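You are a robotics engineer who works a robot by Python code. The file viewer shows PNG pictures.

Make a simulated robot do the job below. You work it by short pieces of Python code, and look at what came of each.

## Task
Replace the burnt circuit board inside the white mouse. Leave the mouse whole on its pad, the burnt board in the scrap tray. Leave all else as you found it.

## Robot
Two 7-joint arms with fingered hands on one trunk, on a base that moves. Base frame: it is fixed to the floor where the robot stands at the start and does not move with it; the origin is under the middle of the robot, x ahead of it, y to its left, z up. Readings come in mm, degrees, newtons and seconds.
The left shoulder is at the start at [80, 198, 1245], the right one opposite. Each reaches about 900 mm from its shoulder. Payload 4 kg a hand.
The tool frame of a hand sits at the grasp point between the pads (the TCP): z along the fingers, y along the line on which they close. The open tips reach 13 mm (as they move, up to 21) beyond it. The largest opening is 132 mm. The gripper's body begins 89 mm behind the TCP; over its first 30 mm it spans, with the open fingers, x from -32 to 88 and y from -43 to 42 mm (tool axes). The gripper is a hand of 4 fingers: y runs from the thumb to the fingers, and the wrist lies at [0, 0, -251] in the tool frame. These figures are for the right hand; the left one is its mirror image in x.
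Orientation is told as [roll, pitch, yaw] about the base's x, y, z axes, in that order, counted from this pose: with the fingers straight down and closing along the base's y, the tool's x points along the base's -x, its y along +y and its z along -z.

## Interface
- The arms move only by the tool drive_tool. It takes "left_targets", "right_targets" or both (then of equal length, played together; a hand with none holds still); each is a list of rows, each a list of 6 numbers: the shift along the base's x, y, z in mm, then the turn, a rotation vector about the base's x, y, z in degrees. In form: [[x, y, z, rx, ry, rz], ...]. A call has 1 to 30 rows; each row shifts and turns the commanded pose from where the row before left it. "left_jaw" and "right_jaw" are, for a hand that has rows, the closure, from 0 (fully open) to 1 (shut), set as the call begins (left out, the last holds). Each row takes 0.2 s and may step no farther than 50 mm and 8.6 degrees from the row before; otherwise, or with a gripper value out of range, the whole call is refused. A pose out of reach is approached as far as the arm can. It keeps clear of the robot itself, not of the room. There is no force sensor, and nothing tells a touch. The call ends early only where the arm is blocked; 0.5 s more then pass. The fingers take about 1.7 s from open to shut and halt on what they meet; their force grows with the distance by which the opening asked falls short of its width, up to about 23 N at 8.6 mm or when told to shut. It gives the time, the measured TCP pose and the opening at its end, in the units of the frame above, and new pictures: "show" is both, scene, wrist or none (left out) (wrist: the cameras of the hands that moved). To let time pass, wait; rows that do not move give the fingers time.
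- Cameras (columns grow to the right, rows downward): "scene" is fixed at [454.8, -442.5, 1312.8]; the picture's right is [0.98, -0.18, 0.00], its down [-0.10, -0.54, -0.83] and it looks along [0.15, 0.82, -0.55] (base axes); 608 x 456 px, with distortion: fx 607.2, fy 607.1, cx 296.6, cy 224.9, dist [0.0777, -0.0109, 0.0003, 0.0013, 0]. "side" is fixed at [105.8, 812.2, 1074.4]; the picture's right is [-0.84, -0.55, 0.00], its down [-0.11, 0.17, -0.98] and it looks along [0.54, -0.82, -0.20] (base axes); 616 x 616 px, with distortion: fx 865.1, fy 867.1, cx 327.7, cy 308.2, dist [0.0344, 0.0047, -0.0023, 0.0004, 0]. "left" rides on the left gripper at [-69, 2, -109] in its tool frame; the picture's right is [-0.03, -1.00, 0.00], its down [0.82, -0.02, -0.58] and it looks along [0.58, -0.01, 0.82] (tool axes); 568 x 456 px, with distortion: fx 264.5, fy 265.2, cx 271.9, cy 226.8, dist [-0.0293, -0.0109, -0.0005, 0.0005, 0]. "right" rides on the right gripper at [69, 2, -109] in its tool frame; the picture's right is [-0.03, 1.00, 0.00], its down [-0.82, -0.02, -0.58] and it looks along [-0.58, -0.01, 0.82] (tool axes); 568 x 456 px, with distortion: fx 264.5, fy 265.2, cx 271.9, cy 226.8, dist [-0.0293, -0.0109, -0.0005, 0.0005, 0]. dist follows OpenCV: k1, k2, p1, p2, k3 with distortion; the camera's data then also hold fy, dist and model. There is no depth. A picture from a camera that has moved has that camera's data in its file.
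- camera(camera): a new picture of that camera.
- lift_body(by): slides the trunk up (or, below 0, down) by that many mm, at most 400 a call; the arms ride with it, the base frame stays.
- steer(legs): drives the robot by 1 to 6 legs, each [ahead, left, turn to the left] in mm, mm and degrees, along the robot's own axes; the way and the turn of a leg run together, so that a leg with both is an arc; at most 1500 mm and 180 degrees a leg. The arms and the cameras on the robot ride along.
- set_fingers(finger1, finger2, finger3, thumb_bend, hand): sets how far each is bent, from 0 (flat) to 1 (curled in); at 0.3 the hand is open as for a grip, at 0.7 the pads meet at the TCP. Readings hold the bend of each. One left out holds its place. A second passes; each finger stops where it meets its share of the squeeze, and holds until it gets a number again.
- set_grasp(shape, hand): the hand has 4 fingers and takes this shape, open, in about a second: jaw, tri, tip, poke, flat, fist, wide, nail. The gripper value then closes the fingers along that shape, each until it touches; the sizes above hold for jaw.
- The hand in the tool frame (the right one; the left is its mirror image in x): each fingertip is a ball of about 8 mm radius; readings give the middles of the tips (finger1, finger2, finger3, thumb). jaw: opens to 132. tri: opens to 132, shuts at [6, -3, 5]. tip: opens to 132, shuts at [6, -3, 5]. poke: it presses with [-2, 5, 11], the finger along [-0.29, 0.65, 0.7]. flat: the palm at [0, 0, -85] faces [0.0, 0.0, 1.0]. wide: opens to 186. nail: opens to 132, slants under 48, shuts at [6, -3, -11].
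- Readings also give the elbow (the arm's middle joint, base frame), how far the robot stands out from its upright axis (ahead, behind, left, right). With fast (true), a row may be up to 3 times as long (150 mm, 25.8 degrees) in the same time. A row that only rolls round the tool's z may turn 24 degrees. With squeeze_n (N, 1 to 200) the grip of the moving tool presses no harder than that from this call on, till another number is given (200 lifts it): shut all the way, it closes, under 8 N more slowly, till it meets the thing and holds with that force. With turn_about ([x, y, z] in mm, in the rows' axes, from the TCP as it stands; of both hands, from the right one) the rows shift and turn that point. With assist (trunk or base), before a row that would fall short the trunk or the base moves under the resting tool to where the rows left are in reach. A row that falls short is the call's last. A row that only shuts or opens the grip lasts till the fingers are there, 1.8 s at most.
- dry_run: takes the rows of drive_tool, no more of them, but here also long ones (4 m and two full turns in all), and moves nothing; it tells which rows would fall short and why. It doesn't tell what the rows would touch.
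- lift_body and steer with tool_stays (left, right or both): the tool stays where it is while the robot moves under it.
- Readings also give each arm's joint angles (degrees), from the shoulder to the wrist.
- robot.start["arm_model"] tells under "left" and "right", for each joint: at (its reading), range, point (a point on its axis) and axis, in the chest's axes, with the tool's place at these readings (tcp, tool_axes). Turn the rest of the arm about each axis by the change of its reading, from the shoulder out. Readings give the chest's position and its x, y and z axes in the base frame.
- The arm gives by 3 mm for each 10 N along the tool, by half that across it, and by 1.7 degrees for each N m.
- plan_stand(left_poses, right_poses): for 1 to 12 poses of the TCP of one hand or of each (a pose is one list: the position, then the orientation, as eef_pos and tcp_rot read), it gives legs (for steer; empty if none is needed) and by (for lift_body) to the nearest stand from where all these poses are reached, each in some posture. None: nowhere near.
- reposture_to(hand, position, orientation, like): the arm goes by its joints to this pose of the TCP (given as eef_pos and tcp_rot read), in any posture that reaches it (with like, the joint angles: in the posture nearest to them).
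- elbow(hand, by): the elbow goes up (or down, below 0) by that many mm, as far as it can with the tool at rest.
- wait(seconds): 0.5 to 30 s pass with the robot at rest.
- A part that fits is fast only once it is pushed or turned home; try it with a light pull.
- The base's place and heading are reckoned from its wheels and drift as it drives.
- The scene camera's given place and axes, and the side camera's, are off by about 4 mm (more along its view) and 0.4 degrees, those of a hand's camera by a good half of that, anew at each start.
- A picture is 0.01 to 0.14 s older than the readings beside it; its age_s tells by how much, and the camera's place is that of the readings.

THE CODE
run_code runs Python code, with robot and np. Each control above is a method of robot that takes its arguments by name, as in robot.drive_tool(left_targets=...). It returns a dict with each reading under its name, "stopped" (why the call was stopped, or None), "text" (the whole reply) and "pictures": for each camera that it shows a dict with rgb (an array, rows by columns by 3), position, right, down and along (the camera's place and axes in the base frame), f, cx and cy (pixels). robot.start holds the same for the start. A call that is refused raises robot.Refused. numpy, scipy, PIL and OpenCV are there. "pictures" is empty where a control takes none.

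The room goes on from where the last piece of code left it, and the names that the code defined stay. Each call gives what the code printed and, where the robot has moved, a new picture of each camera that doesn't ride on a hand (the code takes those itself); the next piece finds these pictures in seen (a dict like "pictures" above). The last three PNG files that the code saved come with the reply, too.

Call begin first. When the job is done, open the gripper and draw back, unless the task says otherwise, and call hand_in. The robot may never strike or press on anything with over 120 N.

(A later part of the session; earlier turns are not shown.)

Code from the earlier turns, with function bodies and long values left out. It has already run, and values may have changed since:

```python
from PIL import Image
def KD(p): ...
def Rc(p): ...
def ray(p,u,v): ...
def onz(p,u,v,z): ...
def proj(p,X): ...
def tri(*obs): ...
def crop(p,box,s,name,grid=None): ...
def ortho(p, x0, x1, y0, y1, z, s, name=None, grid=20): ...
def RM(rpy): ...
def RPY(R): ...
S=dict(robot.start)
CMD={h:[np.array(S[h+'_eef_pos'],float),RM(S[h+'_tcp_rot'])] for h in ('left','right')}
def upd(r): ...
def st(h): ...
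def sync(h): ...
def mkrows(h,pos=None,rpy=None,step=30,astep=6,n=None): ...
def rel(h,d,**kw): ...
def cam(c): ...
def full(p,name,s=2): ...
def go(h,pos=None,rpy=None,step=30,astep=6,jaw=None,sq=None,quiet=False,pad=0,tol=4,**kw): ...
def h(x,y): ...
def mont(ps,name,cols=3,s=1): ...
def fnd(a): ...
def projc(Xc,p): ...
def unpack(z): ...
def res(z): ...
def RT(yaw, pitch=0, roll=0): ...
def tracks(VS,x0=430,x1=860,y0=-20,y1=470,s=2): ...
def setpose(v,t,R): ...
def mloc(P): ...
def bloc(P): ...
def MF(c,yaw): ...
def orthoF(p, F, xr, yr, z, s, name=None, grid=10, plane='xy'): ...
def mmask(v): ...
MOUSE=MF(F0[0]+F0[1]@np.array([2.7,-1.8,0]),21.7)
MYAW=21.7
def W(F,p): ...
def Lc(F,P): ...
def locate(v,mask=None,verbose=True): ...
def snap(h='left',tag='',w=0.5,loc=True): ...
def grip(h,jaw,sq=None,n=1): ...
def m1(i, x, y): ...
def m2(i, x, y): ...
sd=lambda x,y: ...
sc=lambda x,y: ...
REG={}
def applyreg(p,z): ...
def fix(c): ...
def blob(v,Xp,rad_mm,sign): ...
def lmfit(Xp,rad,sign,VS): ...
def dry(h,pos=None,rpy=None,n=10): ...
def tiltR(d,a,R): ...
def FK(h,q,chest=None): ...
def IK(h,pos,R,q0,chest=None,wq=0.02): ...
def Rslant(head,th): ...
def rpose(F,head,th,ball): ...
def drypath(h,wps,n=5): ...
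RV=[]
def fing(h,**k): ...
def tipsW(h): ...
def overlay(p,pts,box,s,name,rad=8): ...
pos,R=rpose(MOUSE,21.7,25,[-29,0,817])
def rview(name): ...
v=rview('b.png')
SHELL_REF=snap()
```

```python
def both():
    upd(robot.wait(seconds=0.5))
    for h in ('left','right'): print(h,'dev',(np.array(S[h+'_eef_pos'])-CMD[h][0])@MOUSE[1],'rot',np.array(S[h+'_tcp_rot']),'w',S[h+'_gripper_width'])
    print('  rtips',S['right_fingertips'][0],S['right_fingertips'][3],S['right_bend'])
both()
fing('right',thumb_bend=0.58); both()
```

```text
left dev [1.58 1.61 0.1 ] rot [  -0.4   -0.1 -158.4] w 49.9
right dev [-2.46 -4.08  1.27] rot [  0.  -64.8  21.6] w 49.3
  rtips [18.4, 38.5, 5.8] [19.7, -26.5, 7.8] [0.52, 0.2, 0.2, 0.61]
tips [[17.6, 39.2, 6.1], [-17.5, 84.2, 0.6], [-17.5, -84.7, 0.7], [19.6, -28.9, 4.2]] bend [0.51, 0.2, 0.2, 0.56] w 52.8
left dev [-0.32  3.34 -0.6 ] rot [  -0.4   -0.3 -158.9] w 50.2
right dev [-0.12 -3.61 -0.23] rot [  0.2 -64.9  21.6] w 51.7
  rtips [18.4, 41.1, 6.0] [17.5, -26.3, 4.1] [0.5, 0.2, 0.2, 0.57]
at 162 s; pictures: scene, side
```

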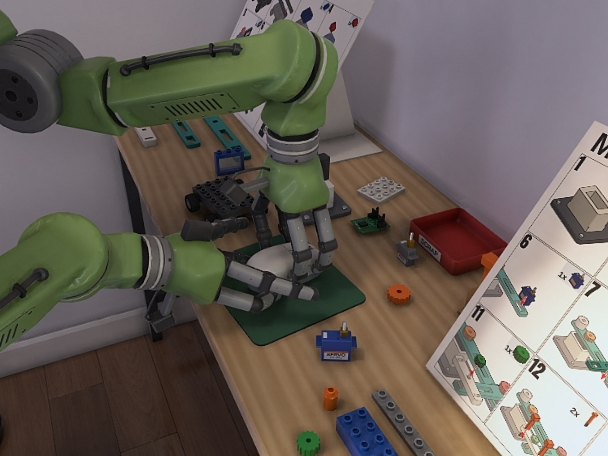

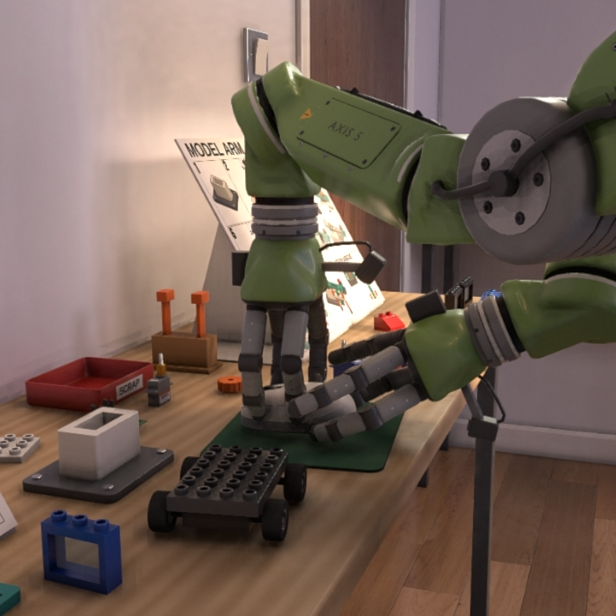

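```python
fing('right',thumb_bend=0.535); both()
fing('right',finger1=0.75); both(); both()
v=rview('a.png')
```

```text
tips [[18.4, 41.1, 6.0], [-17.5, 84.2, 0.6], [-17.5, -84.7, 0.7], [17.6, -33.8, 5.1]] bend [0.5, 0.2, 0.2, 0.44] w 60.1
left dev [-0.77 -0.78  0.1 ] rot [  -0.1   -0.2 -158.3] w 49.6
right dev [-2.2  -2.89  0.97] rot [  0.6 -65.   21.3] w 59.6
  rtips [18.4, 41.1, 6.0] [18.5, -34.1, 4.0] [0.5, 0.2, 0.2, 0.45]
tips [[17.8, 31.6, 5.7], [-17.5, 84.2, 0.6], [-17.5, -84.7, 0.7], [18.5, -34.1, 4.0]] bend [0.55, 0.2, 0.2, 0.51] w 51.1
left dev [-0.23 -0.78  0.3 ] rot [   0.    -0.1 -158.1] w 49.6
right dev [-0.8  -1.52  1.57] rot [  1. -65.  21.] w 51.1
  rtips [17.8, 31.6, 5.7] [19.3, -34.8, 3.1] [0.55, 0.2, 0.2, 0.51]
left dev [-0.23 -0.78  0.3 ] rot [   0.    -0.1 -158.1] w 49.6
right dev [-0.8  -1.52  1.57] rot [  1. -65.  21.] w 51.1
  rtips [17.8, 31.6, 5.7] [19.3, -34.8, 3.1] [0.55, 0.2, 0.2, 0.51]
at 166 s; pictures: scene, side, a.png
```

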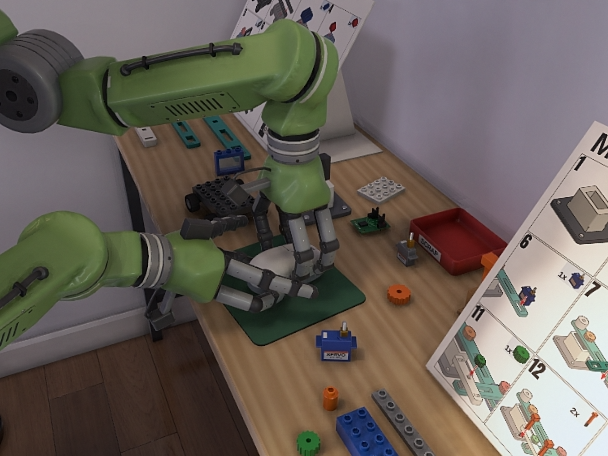

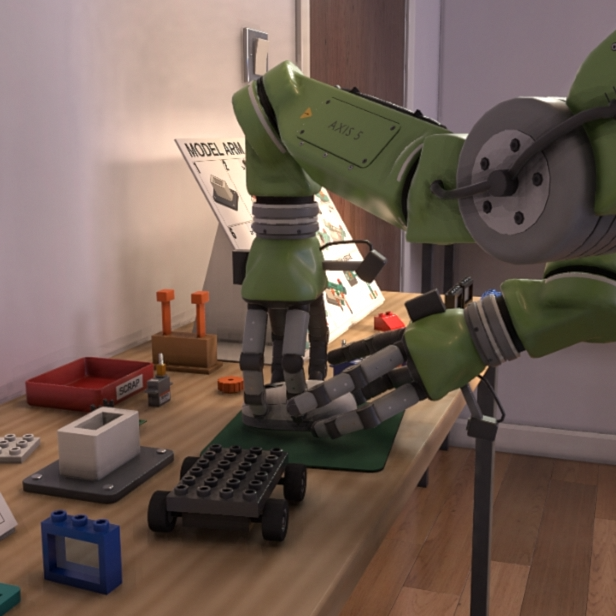

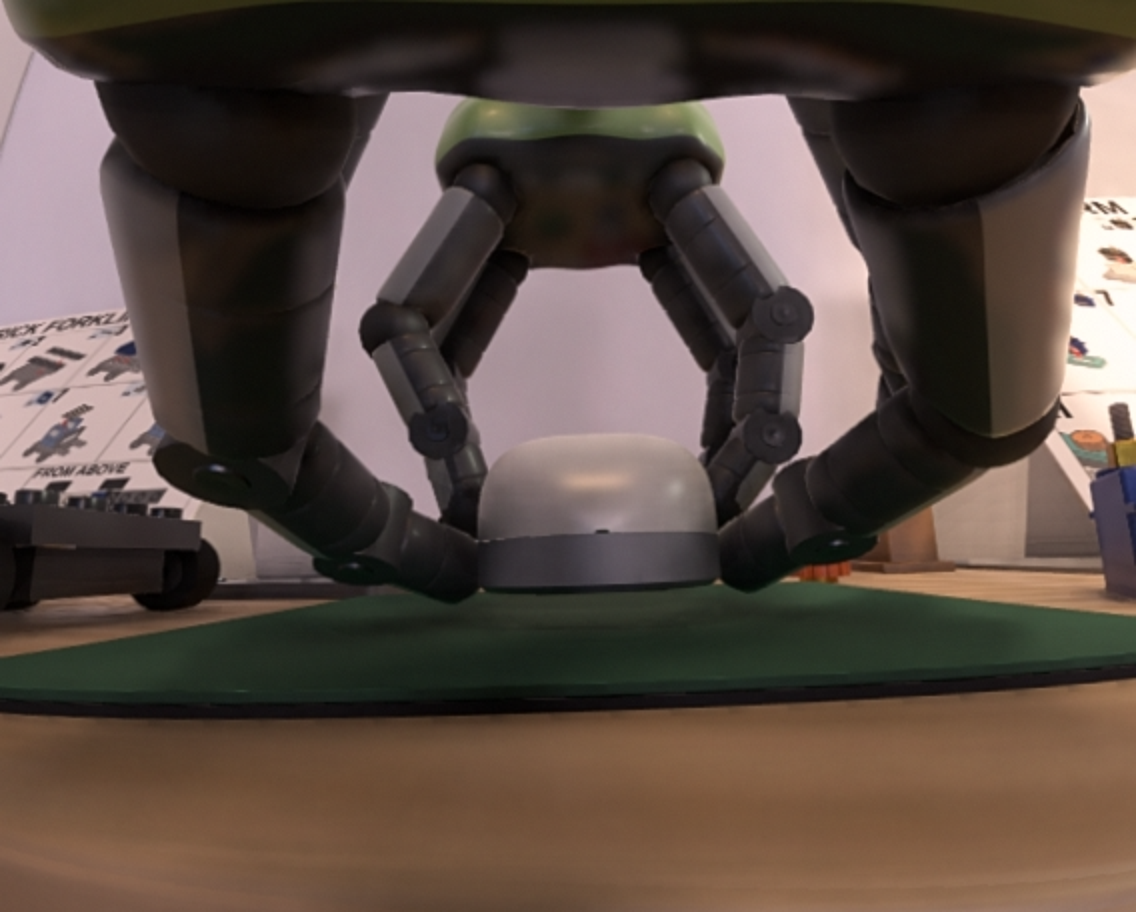

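```python
def rcrop(v=None,box=(190,130,360,250),s=4):
    if v is None: v=cam('right')
    return Image.fromarray(v['rgb']).crop(box).rotate(180).resize(((box[2]-box[0])*s,(box[3]-box[1])*s),Image.BICUBIC)
ims=[]
for k in range(4):
    rel('left',[0,0,2],step=1,tol=12,quiet=True); both(); ims.append(rcrop())
mont(ims,'a.png',2)
```

```text
left dev [-0.92 -1.69 -1.2 ] rot [   0.    -0.1 -158.1] w 49.6
right dev [-0.54 -1.4   2.17] rot [  0.9 -65.1  20.9] w 50.9
  rtips [17.8, 31.6, 5.7] [19.3, -34.8, 3.1] [0.55, 0.2, 0.2, 0.51]
left dev [-0.75 -2.08 -1.1 ] rot [   0.     0.  -158.1] w 49.6
right dev [-0.22 -0.88  1.87] rot [  1.2 -65.   20.8] w 50.9
  rtips [17.8, 31.6, 5.7] [19.3, -34.8, 3.1] [0.55, 0.2, 0.2, 0.51]
left dev [ 0.71 -0.84 -3.2 ] rot [   0.     0.  -158.1] w 49.5
right dev [-0.71  1.14  2.77] rot [  1.3 -65.   20.7] w 50.9
  rtips [17.8, 31.6, 5.7] [19.3, -34.8, 3.1] [0.56, 0.2, 0.2, 0.51]
left dev [ 1.14 -1.12 -0.8 ] rot [   0.    -0.2 -158.4] w 49.5
right dev [-0.07 -2.13  0.67] rot [  0.6 -64.9  21.2] w 50.7
  rtips [17.4, 30.1, 6.3] [19.4, -35.8, 3.0] [0.56, 0.2, 0.2, 0.5]
at 171 s; pictures: scene, side, a.png
```

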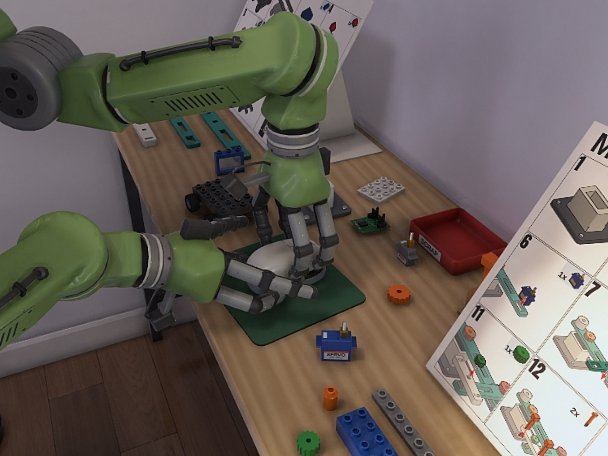

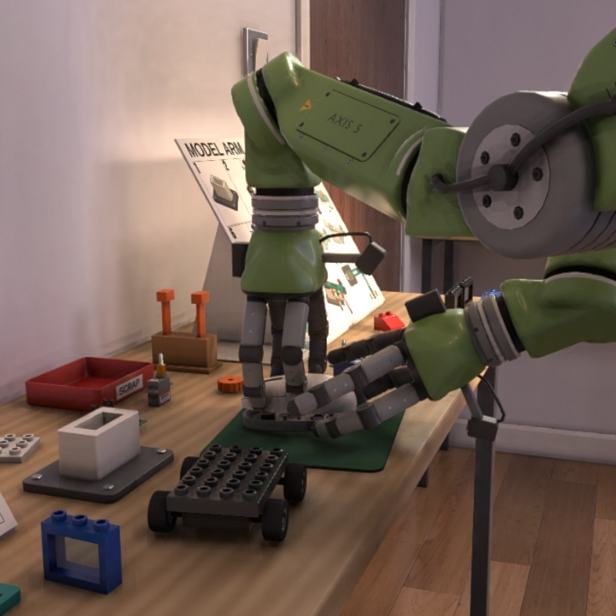

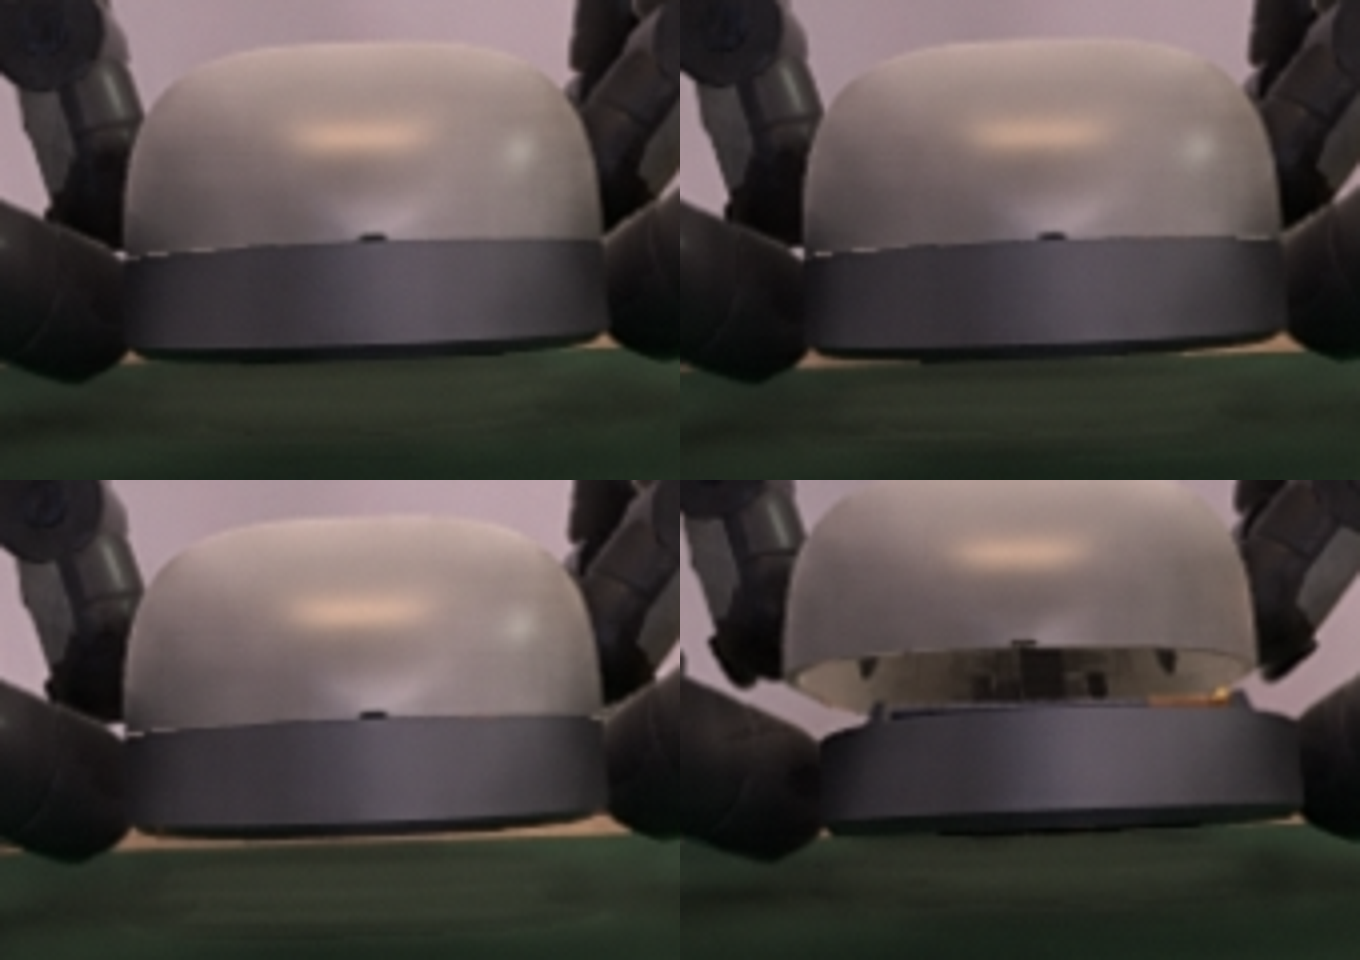

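```python
v0=snap()
rel('left',MOUSE[1]@np.array([0,-3,1]),step=1.5,quiet=True); ims=[rcrop(None,(170,110,380,270))]
rel('left',[0,0,10],step=2.5,quiet=True); ims.append(rcrop(None,(170,110,380,270)))
rel('left',[0,0,15],step=3,quiet=True); ims.append(rcrop(None,(170,110,380,270)))
both()
mont(ims,'a.png',2)
crop(v0,(180,50,370,290),4,'b.png')
v=rview('c.png')
```

```text
loc n 8 corr [-0.19  0.52 -0.08 -0.    0.01  0.07]
tcp [562.07 180.57 840.46] [  -0.06   -0.23 -158.3 ] cmd [561.53 180.61 841.5 ]
left dev [ 2.07  0.98 -0.7 ] rot [   0.    -0.2 -158.4] w 49.5
right dev [-0.07 -2.13  0.67] rot [  0.6 -64.9  21.2] w 50.7
  rtips [17.4, 30.1, 6.3] [19.4, -35.8, 3.0] [0.56, 0.2, 0.2, 0.5]
at 176 s; pictures: scene, side, a.png, b.png, c.png
```

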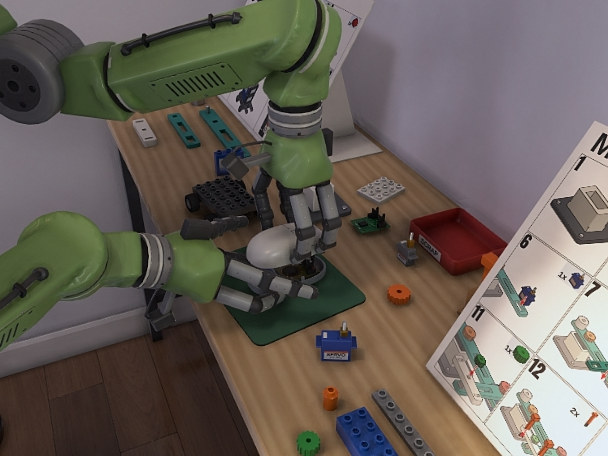

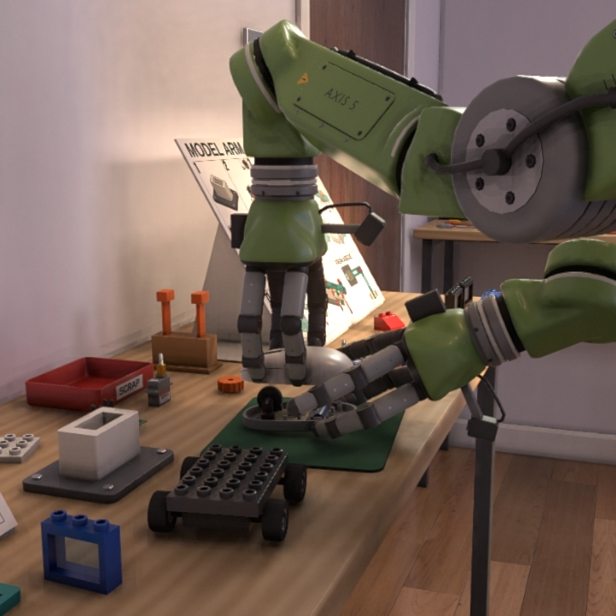

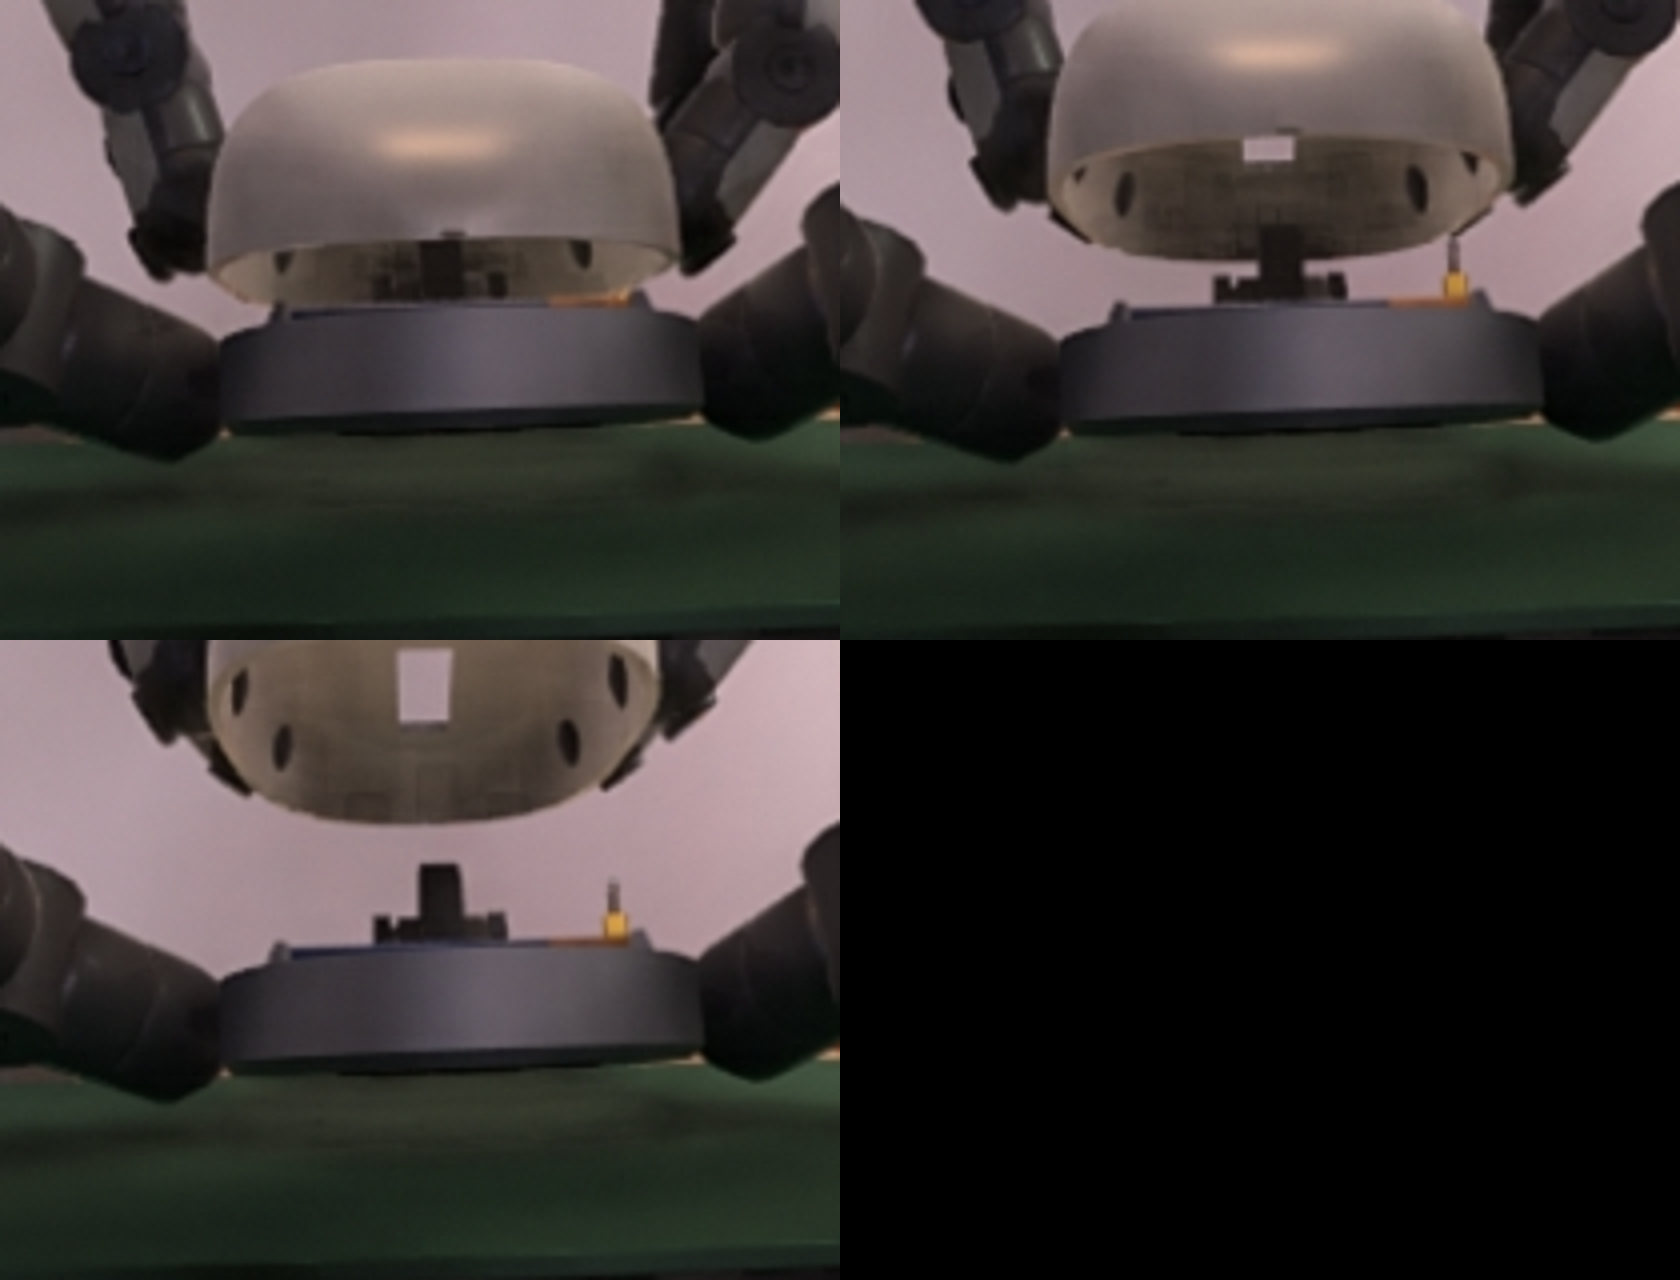

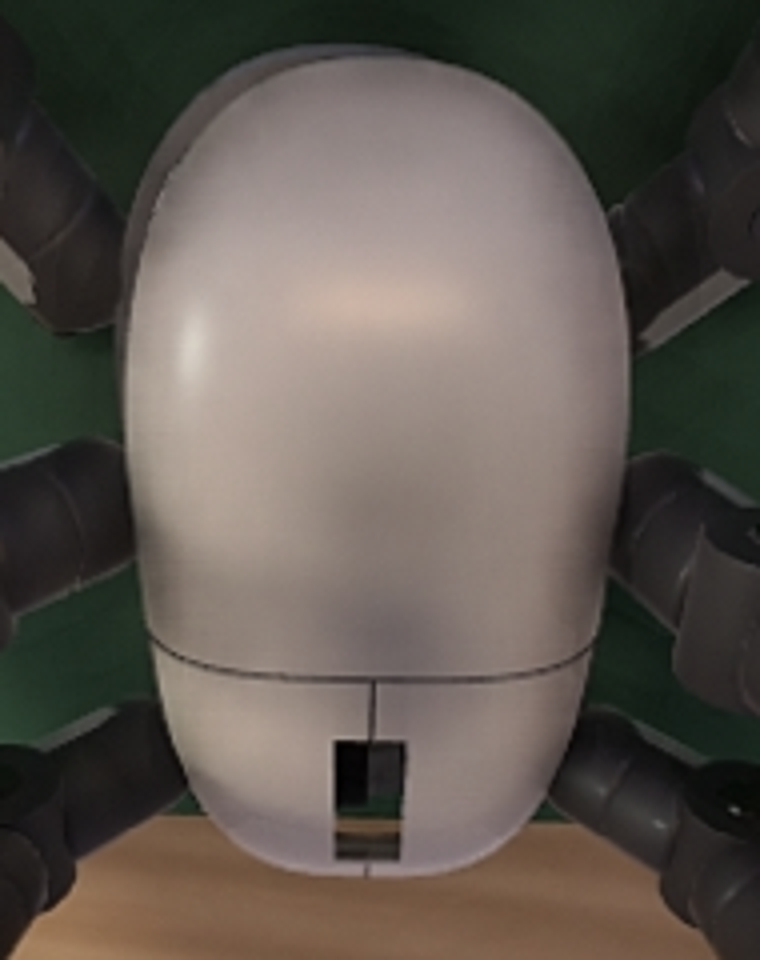

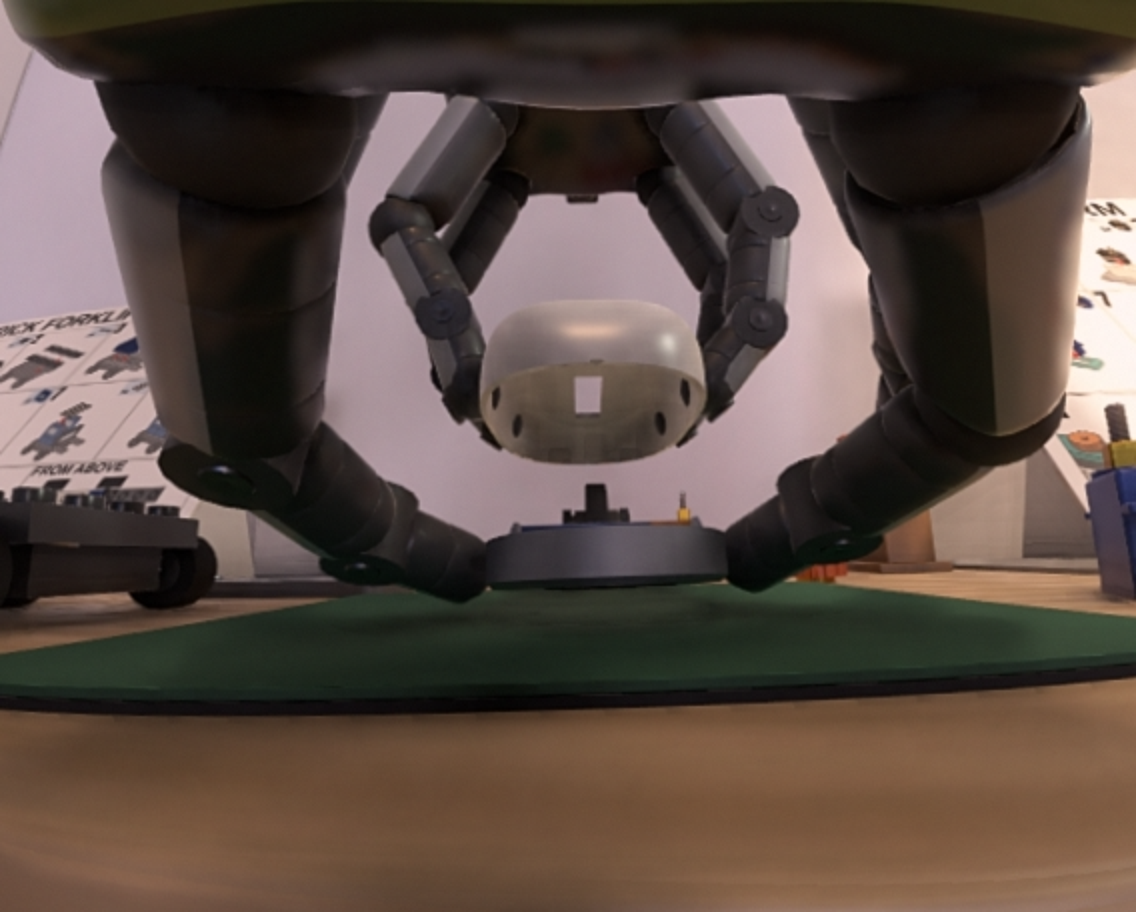

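```python
go('left',W(MOUSE,[20,0,930]),step=15)
rel('right',[0,0,-2],step=1); 
v=rview('a.png'); print(Lc(MOUSE,tipsW('right')))
ortho(applyreg(P_scene,REG['scene']),300,900,-100,800,802,1.6,'b.png',50)
crop(fix('scene'),(230,230,340,310),10,'c.png')
```

```text
left pos [573.6 184.7 927.9] rot [   0.    -0.2 -158.4] w 49.2 cmd [571.75 184.68 930.  ] [   0.     0.  -158.3] t 177.7
right pos [528.  166.2 831.6] rot [  0.7 -65.   21.1] w 50.7 cmd [529.08 167.7  830.23] [ -0.  -65.   21.7] t 178.6
[[-29.26  29.1  813.23]
 [-19.75  83.05 847.53]
 [-19.26 -85.85 846.61]
 [-32.95 -36.8  812.47]]
at 179 s; pictures: scene, side, a.png, b.png, c.png
```

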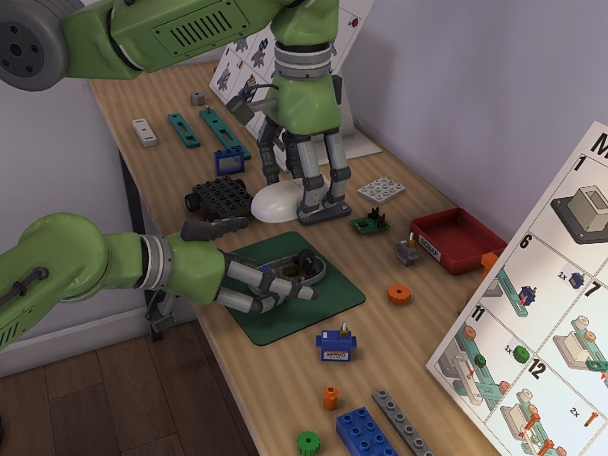

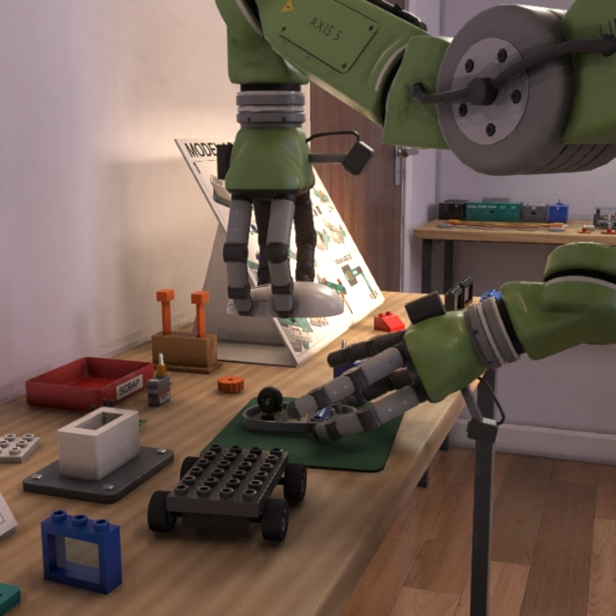

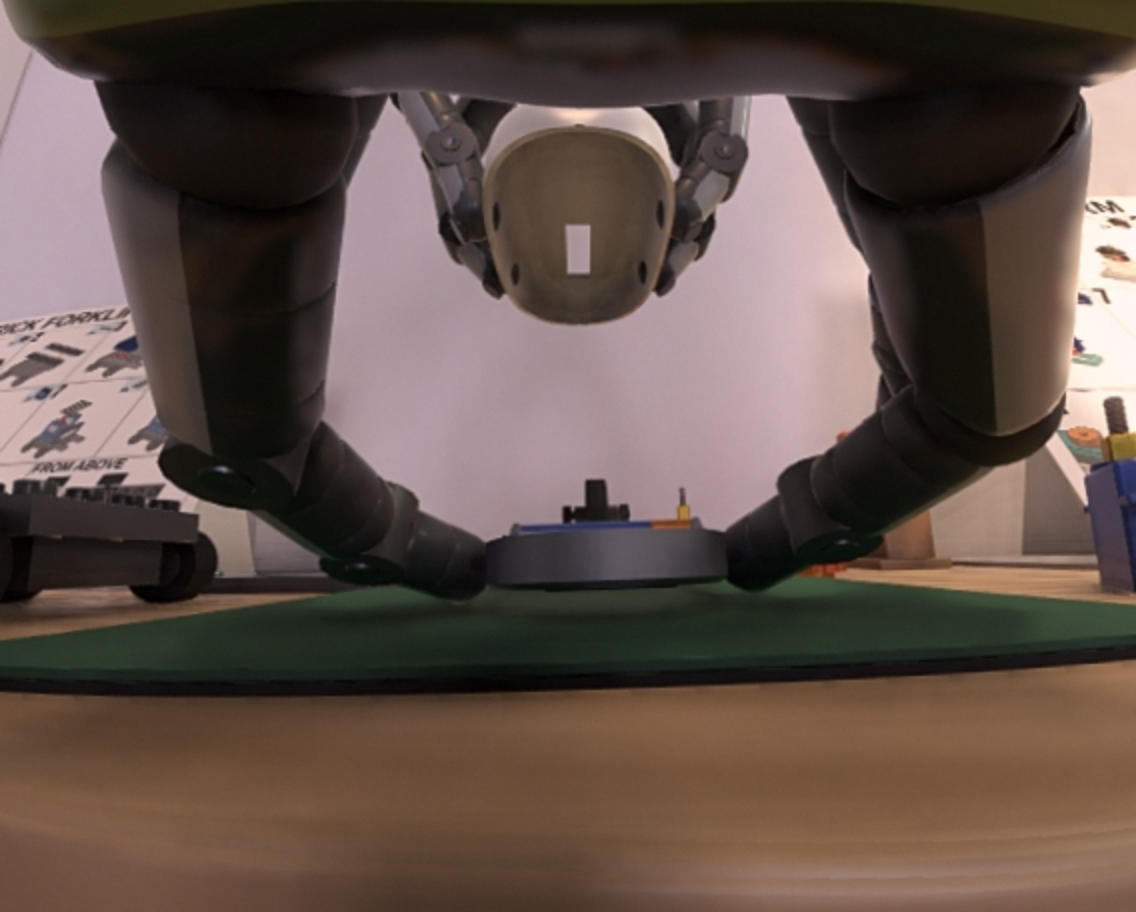

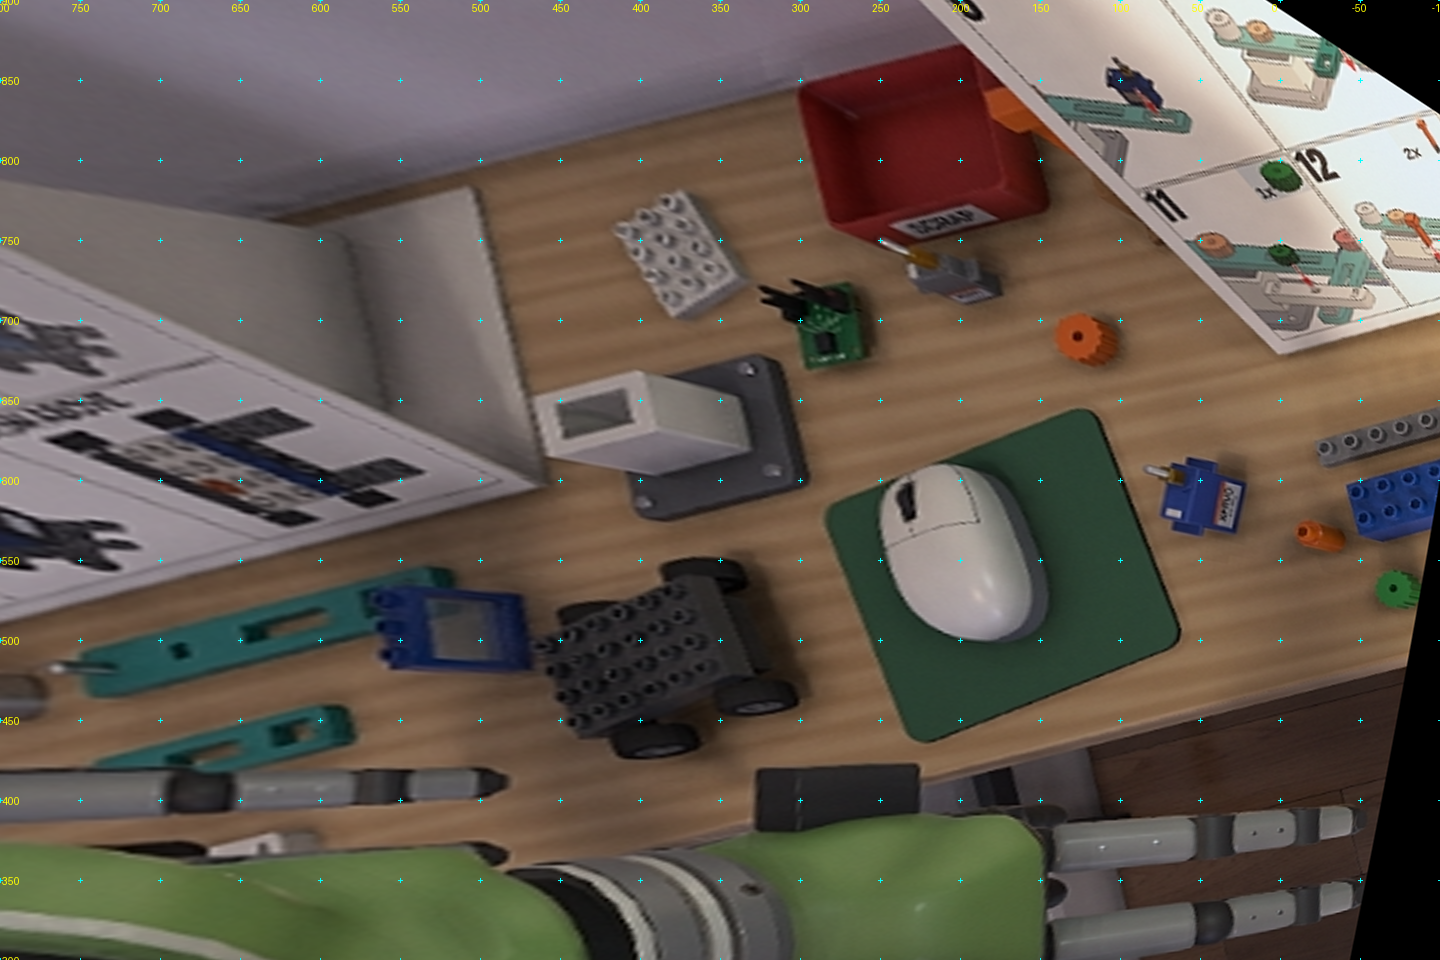

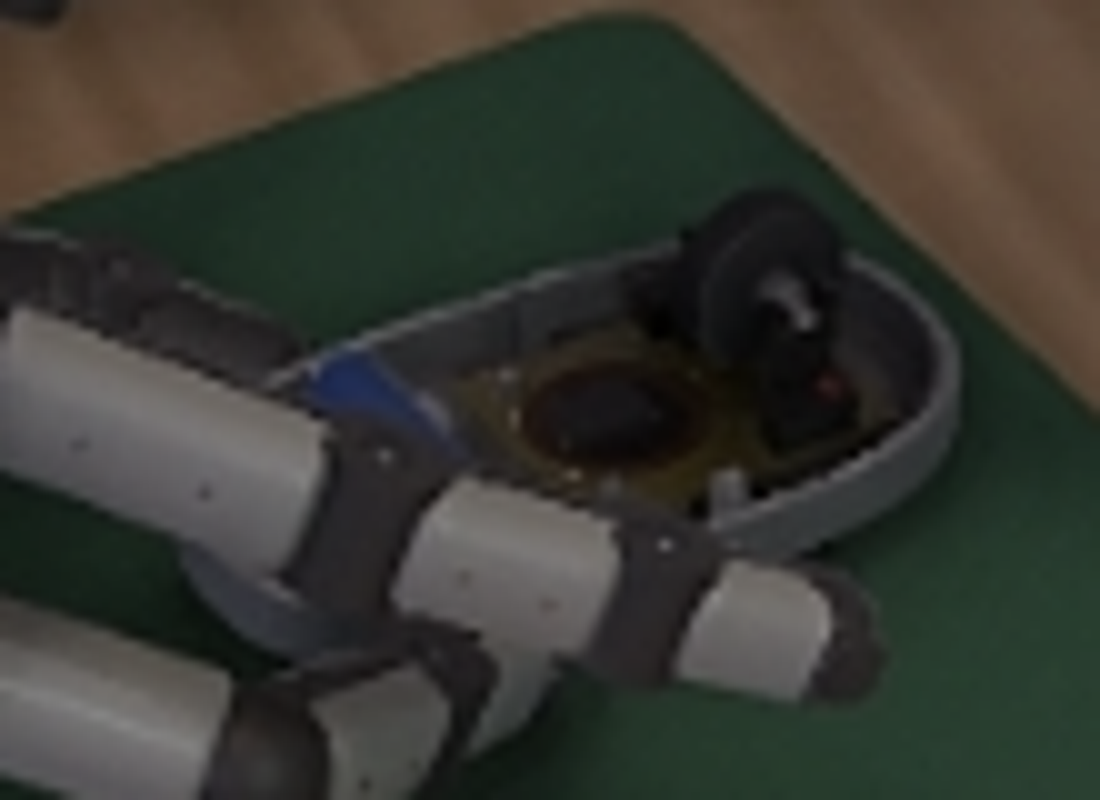

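```python
rel('right',[0,0,-0.7],step=1)
fing('right',finger1=0.545); ims=[rcrop(None,(170,110,380,270))]
fing('right',finger1=0.52,thumb_bend=0.51); ims.append(rcrop(None,(170,110,380,270)))
fing('right',finger1=0.46,thumb_bend=0.46); ims.append(rcrop(None,(170,110,380,270)))
rel('right',[0,0,3],step=2)
mont(ims,'a.png',2)
PARK=MF([418,498,0],105)
for z in (815,890):
    dry('left',W(PARK,[9,0,z]),[0,0,105-180])
    for dz in (0,60,110):
        q,e=IK('left',W(PARK,[9,0,z]),RM([0,0,-75]),S['left_joint angles'],chest=np.array(S['chest position'])+[0,0,dz]); print(z,dz,q.round(0),round(e,1))
print(S['chest position'])
```

```text
right pos [529.1 165.2 830.8] rot [  0.7 -65.   21.2] w 50.7 cmd [529.08 167.7  829.53] [ -0.  -65.   21.7] t 179.8
tips [[17.7, 34.0, 6.2], [-17.5, 84.2, 0.6], [-17.5, -84.7, 0.7], [19.1, -36.0, 3.6]] bend [0.54, 0.2, 0.2, 0.49] w 54.9
tips [[17.9, 38.3, 4.5], [-17.5, 84.2, 0.6], [-17.5, -84.7, 0.7], [18.9, -37.3, 5.0]] bend [0.52, 0.2, 0.2, 0.44] w 60.1
tips [[18.1, 47.4, 5.5], [-17.5, 84.2, 0.6], [-17.5, -84.7, 0.7], [18.6, -44.8, 4.6]] bend [0.46, 0.2, 0.2, 0.41] w 77.3
right pos [529.5 165.8 832.5] rot [  0.6 -64.9  21.3] w 76.7 cmd [529.08 167.7  832.53] [ -0.  -65.   21.7] t 183.8
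every row is in reach
815 0 [  41.  -47.   72.   75.   44. -125.   18.] 0.0
815 60 [  41.  -43.   65.   70.   37. -112.   11.] 0.0
815 110 [  41.  -39.   60.   63.   32. -102.    6.] 0.0
left hand would fall short: row 6, 7, 8, 9, 10 (row 6: the arm would meet the robot's body; short by 30.0 mm and 7.0 degrees; another posture of the arm reaches the last pose; with assist the robot looks for a place from which the rows are in reach)
890 0 [  41.  -52.   85.   77.   55. -141.   29.] 0.0
890 60 [  41.  -48.   74.   76.   46. -129.   20.] 0.0
890 110 [  41.  -45.   68.   72.   40. -117.   14.] 0.0
[119.7, 121.6, 1296.7]
at 184 s; pictures: scene, side, a.png
```

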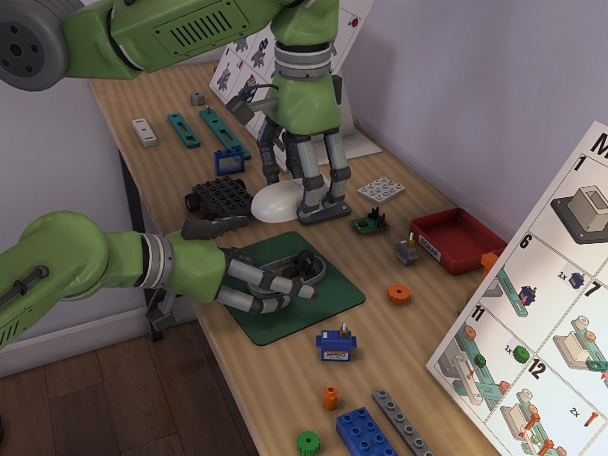

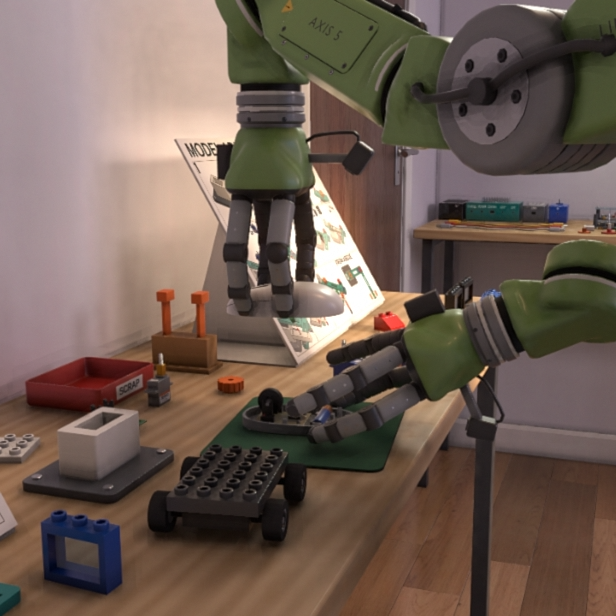

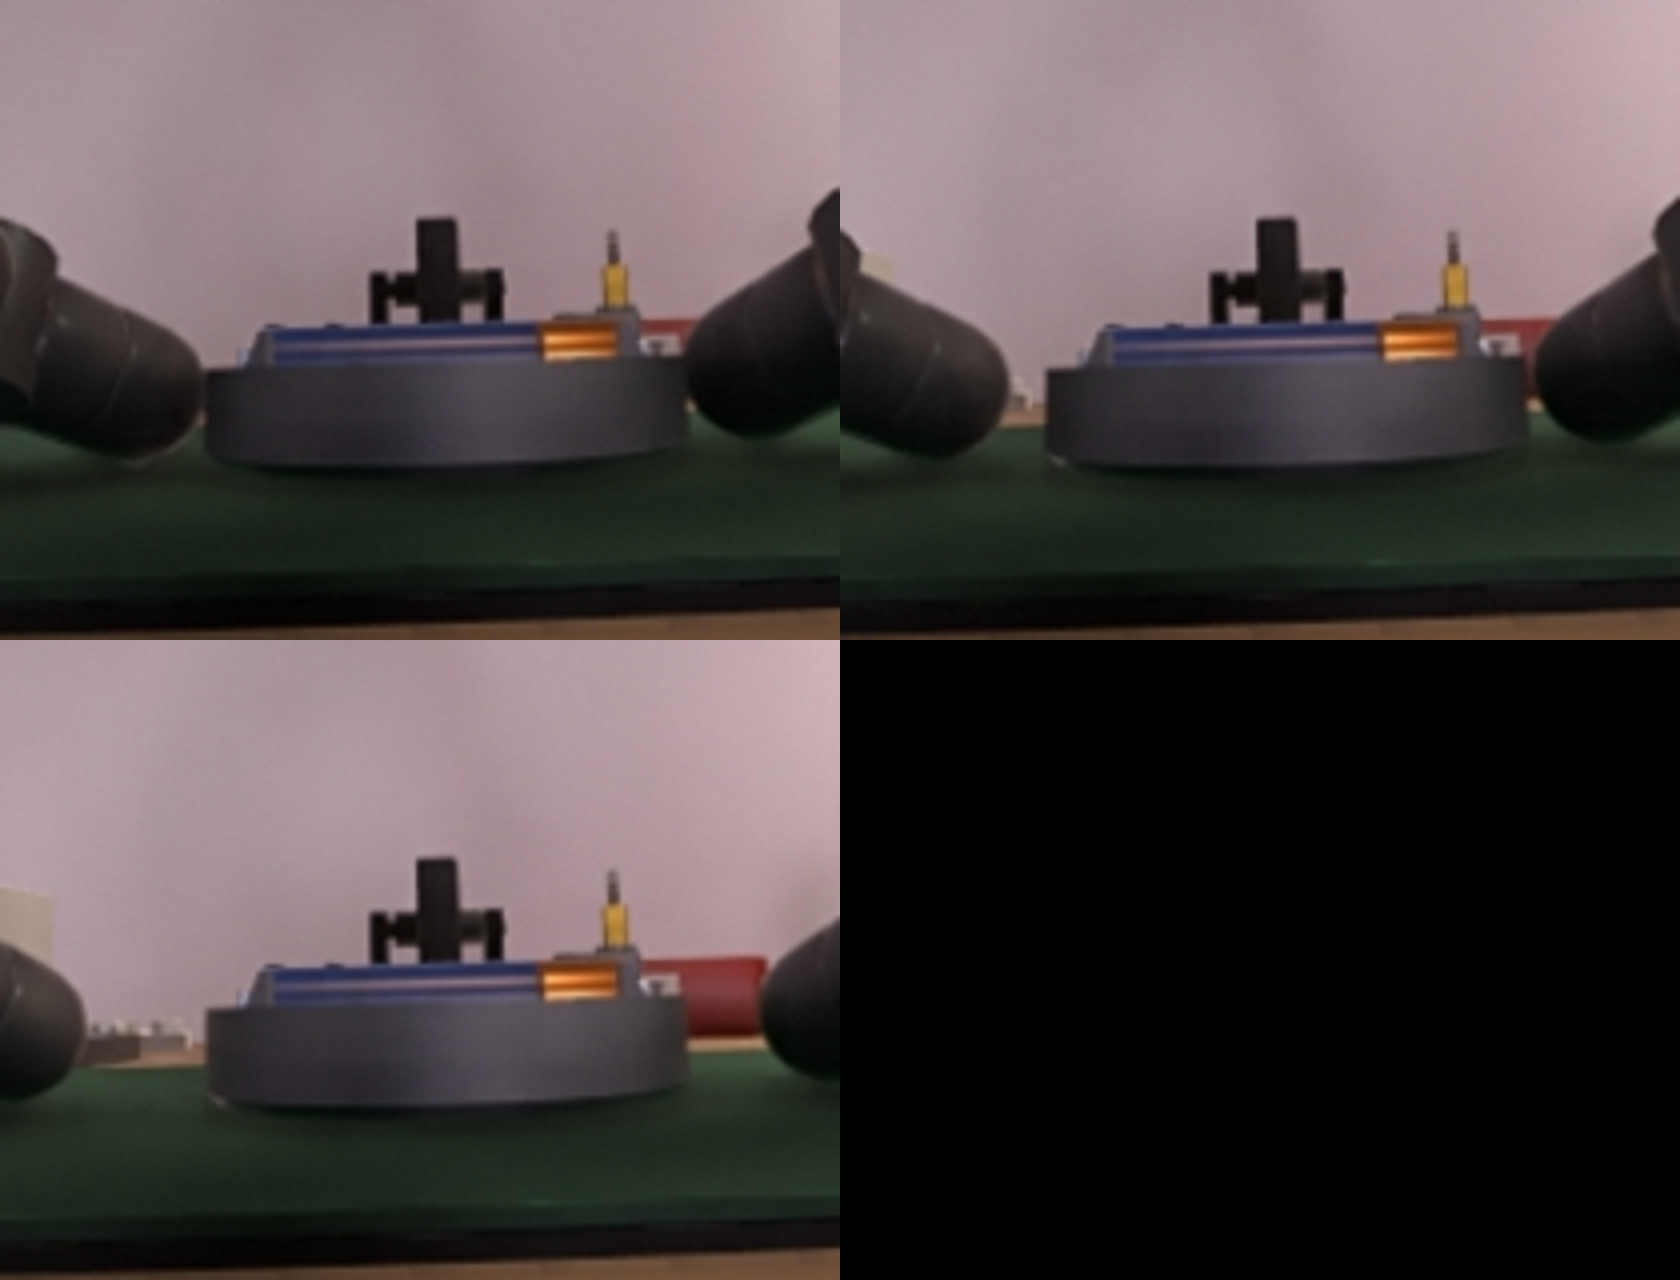

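```python
def lift(by):
    r=upd(robot.lift_body(by=by))
    for h in ('left','right'): CMD[h][0]=CMD[h][0]+np.array([0,0,by]); st(h)
    print(S['chest position'])
lift(100)
wpsL=[([570,260,905],RM([0,0,-140])),([530,380,895],RM([0,0,-105])),(W(PARK,[9,0,890]),RM([0,0,-75])),(W(PARK,[9,0,816]),RM([0,0,-75]))]
drypath('left',wpsL,n=7)
```

```text
left pos [ 573.3  185.2 1027.3] rot [   0.    -0.2 -158.4] w 49.2 cmd [ 571.75  184.68 1030.  ] [   0.     0.  -158.3] t 185.6
right pos [528.7 166.6 932.4] rot [  0.6 -64.8  21.3] w 76.7 cmd [529.08 167.7  932.53] [ -0.  -65.   21.7] t 185.6
[119.3, 121.5, 1396.5]
every row is in reach
at 186 s; pictures: scene, side
```

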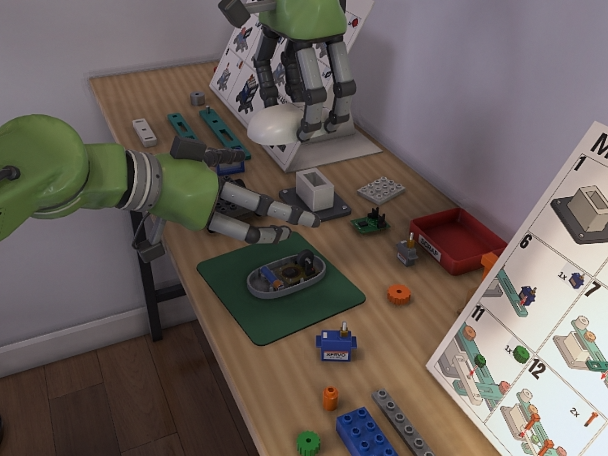

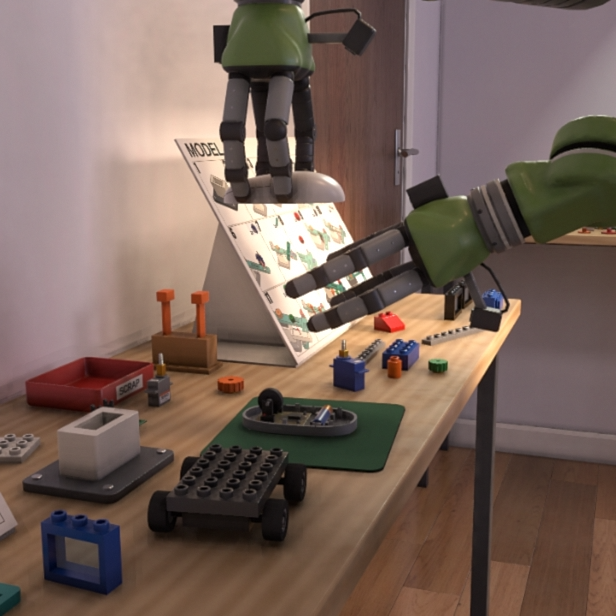

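```python
wpsL=[([570,340,1010],RM([0,0,-135])),([510,420,940],RM([0,0,-100])),(W(PARK,[9,0,890]),RM([0,0,-75]))]
if drypath('left',wpsL,n=7):
    for pos,R in wpsL: go('left',pos,R,step=20,astep=5)
v=snap(loc=False); full(v,'a.png')
orthoF(v,PARK,(-110,130),(-110,110),802,4,'b.png',20)
```

```text
every row is in reach
left pos [ 571.4  341.5 1007.9] rot [  -0.1   -0.5 -135.1] w 49.2 cmd [ 570.  340. 1010.] [   0.    0. -135.] t 187.6
left pos [510.7 419.8 940.3] rot [  0.   -0.4 -99.8] w 49.2 cmd [510. 420. 940.] [   0.    0. -100.] t 189.3
STOPPED: stopped in row 5 (left hand): the arm was blocked (arm near the robot's body); the commanded pose is now the measured one
t: 190.6
left_eef_pos: [472.8, 456.2, 920.0]
left_tcp_rot: [0.2, -0.4, -89.9]
left_gripper_width: 49.2
left_shape: jaw
left_bend: [0.55, 0.56, 0.57, 0.55]
left_fingertips: [[-18.1, 33.8, 5.2], [17.8, 30.8, 5.5], [18.5, -31.4, 3.8], [-19.2, -33.1, 5.3]]
left_joint angles: [26.9, -42.9, 72.4, 73.3, 46.8, -129.0, 19.7]
left_elbow: [196.6, 320.1, 1143.7]
right_eef_pos: [529.0, 166.7, 932.9]
right_tcp_rot: [0.7, -65.1, 21.3]
right_gripper_width: 76.7
right_shape: fingers
right_bend: [0.46, 0.2, 0.2, 0.41]
right_fingertips: [[18.1, 47.4, 5.5], [-17.5, 84.2, 0.6], [-17.5, -84.7, 0.7], [18.1, -45.2, 4.9]]
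right_joint angles: [-53.2, -36.0, 21.1, 103.5, 119.0, 44.5, 135.5]
right_elbow: [135.1, -161.0, 1085.3]
left joints allow a turn about the tool's z of: [220.0, 0.0]
trunk travel left (down, up): [-799.0, 41.0]
robot x, y, heading: [120.0, 120.3, -0.0]
stands out: [461.0, 275.0, 393.0, 362.0]
chest position: [120.7, 121.7, 1390.5]
chest axes: [[1.0, -0.0004, -0.001], [0.0004, 1.0, -0.0003], [0.001, 0.0003, 1.0]]
stopped in row 5 (left hand): the arm was blocked (arm near the robot's body); the commanded pose is now the measured one
left pos [472.8 456.2 920. ] rot [  0.2  -0.4 -89.9] w 49.2 cmd [472.8 456.2 920. ] [  0.2  -0.4 -89.9] t 190.6
Traceback (most recent call last):
  File "code48", line 4, in <module>
    for pos,R in wpsL: go('left',pos,R,step=20,astep=5)
                       ~~^^^^^^^^^^^^^^^^^^^^^^^^^^^^^^
  File "code5", line 12, in go
    sync(h); st(h); raise RuntimeError('stopped')
                    ^^^^^^^^^^^^^^^^^^^^^^^^^^^^^
RuntimeError: stopped
at 191 s; pictures: scene, side
```

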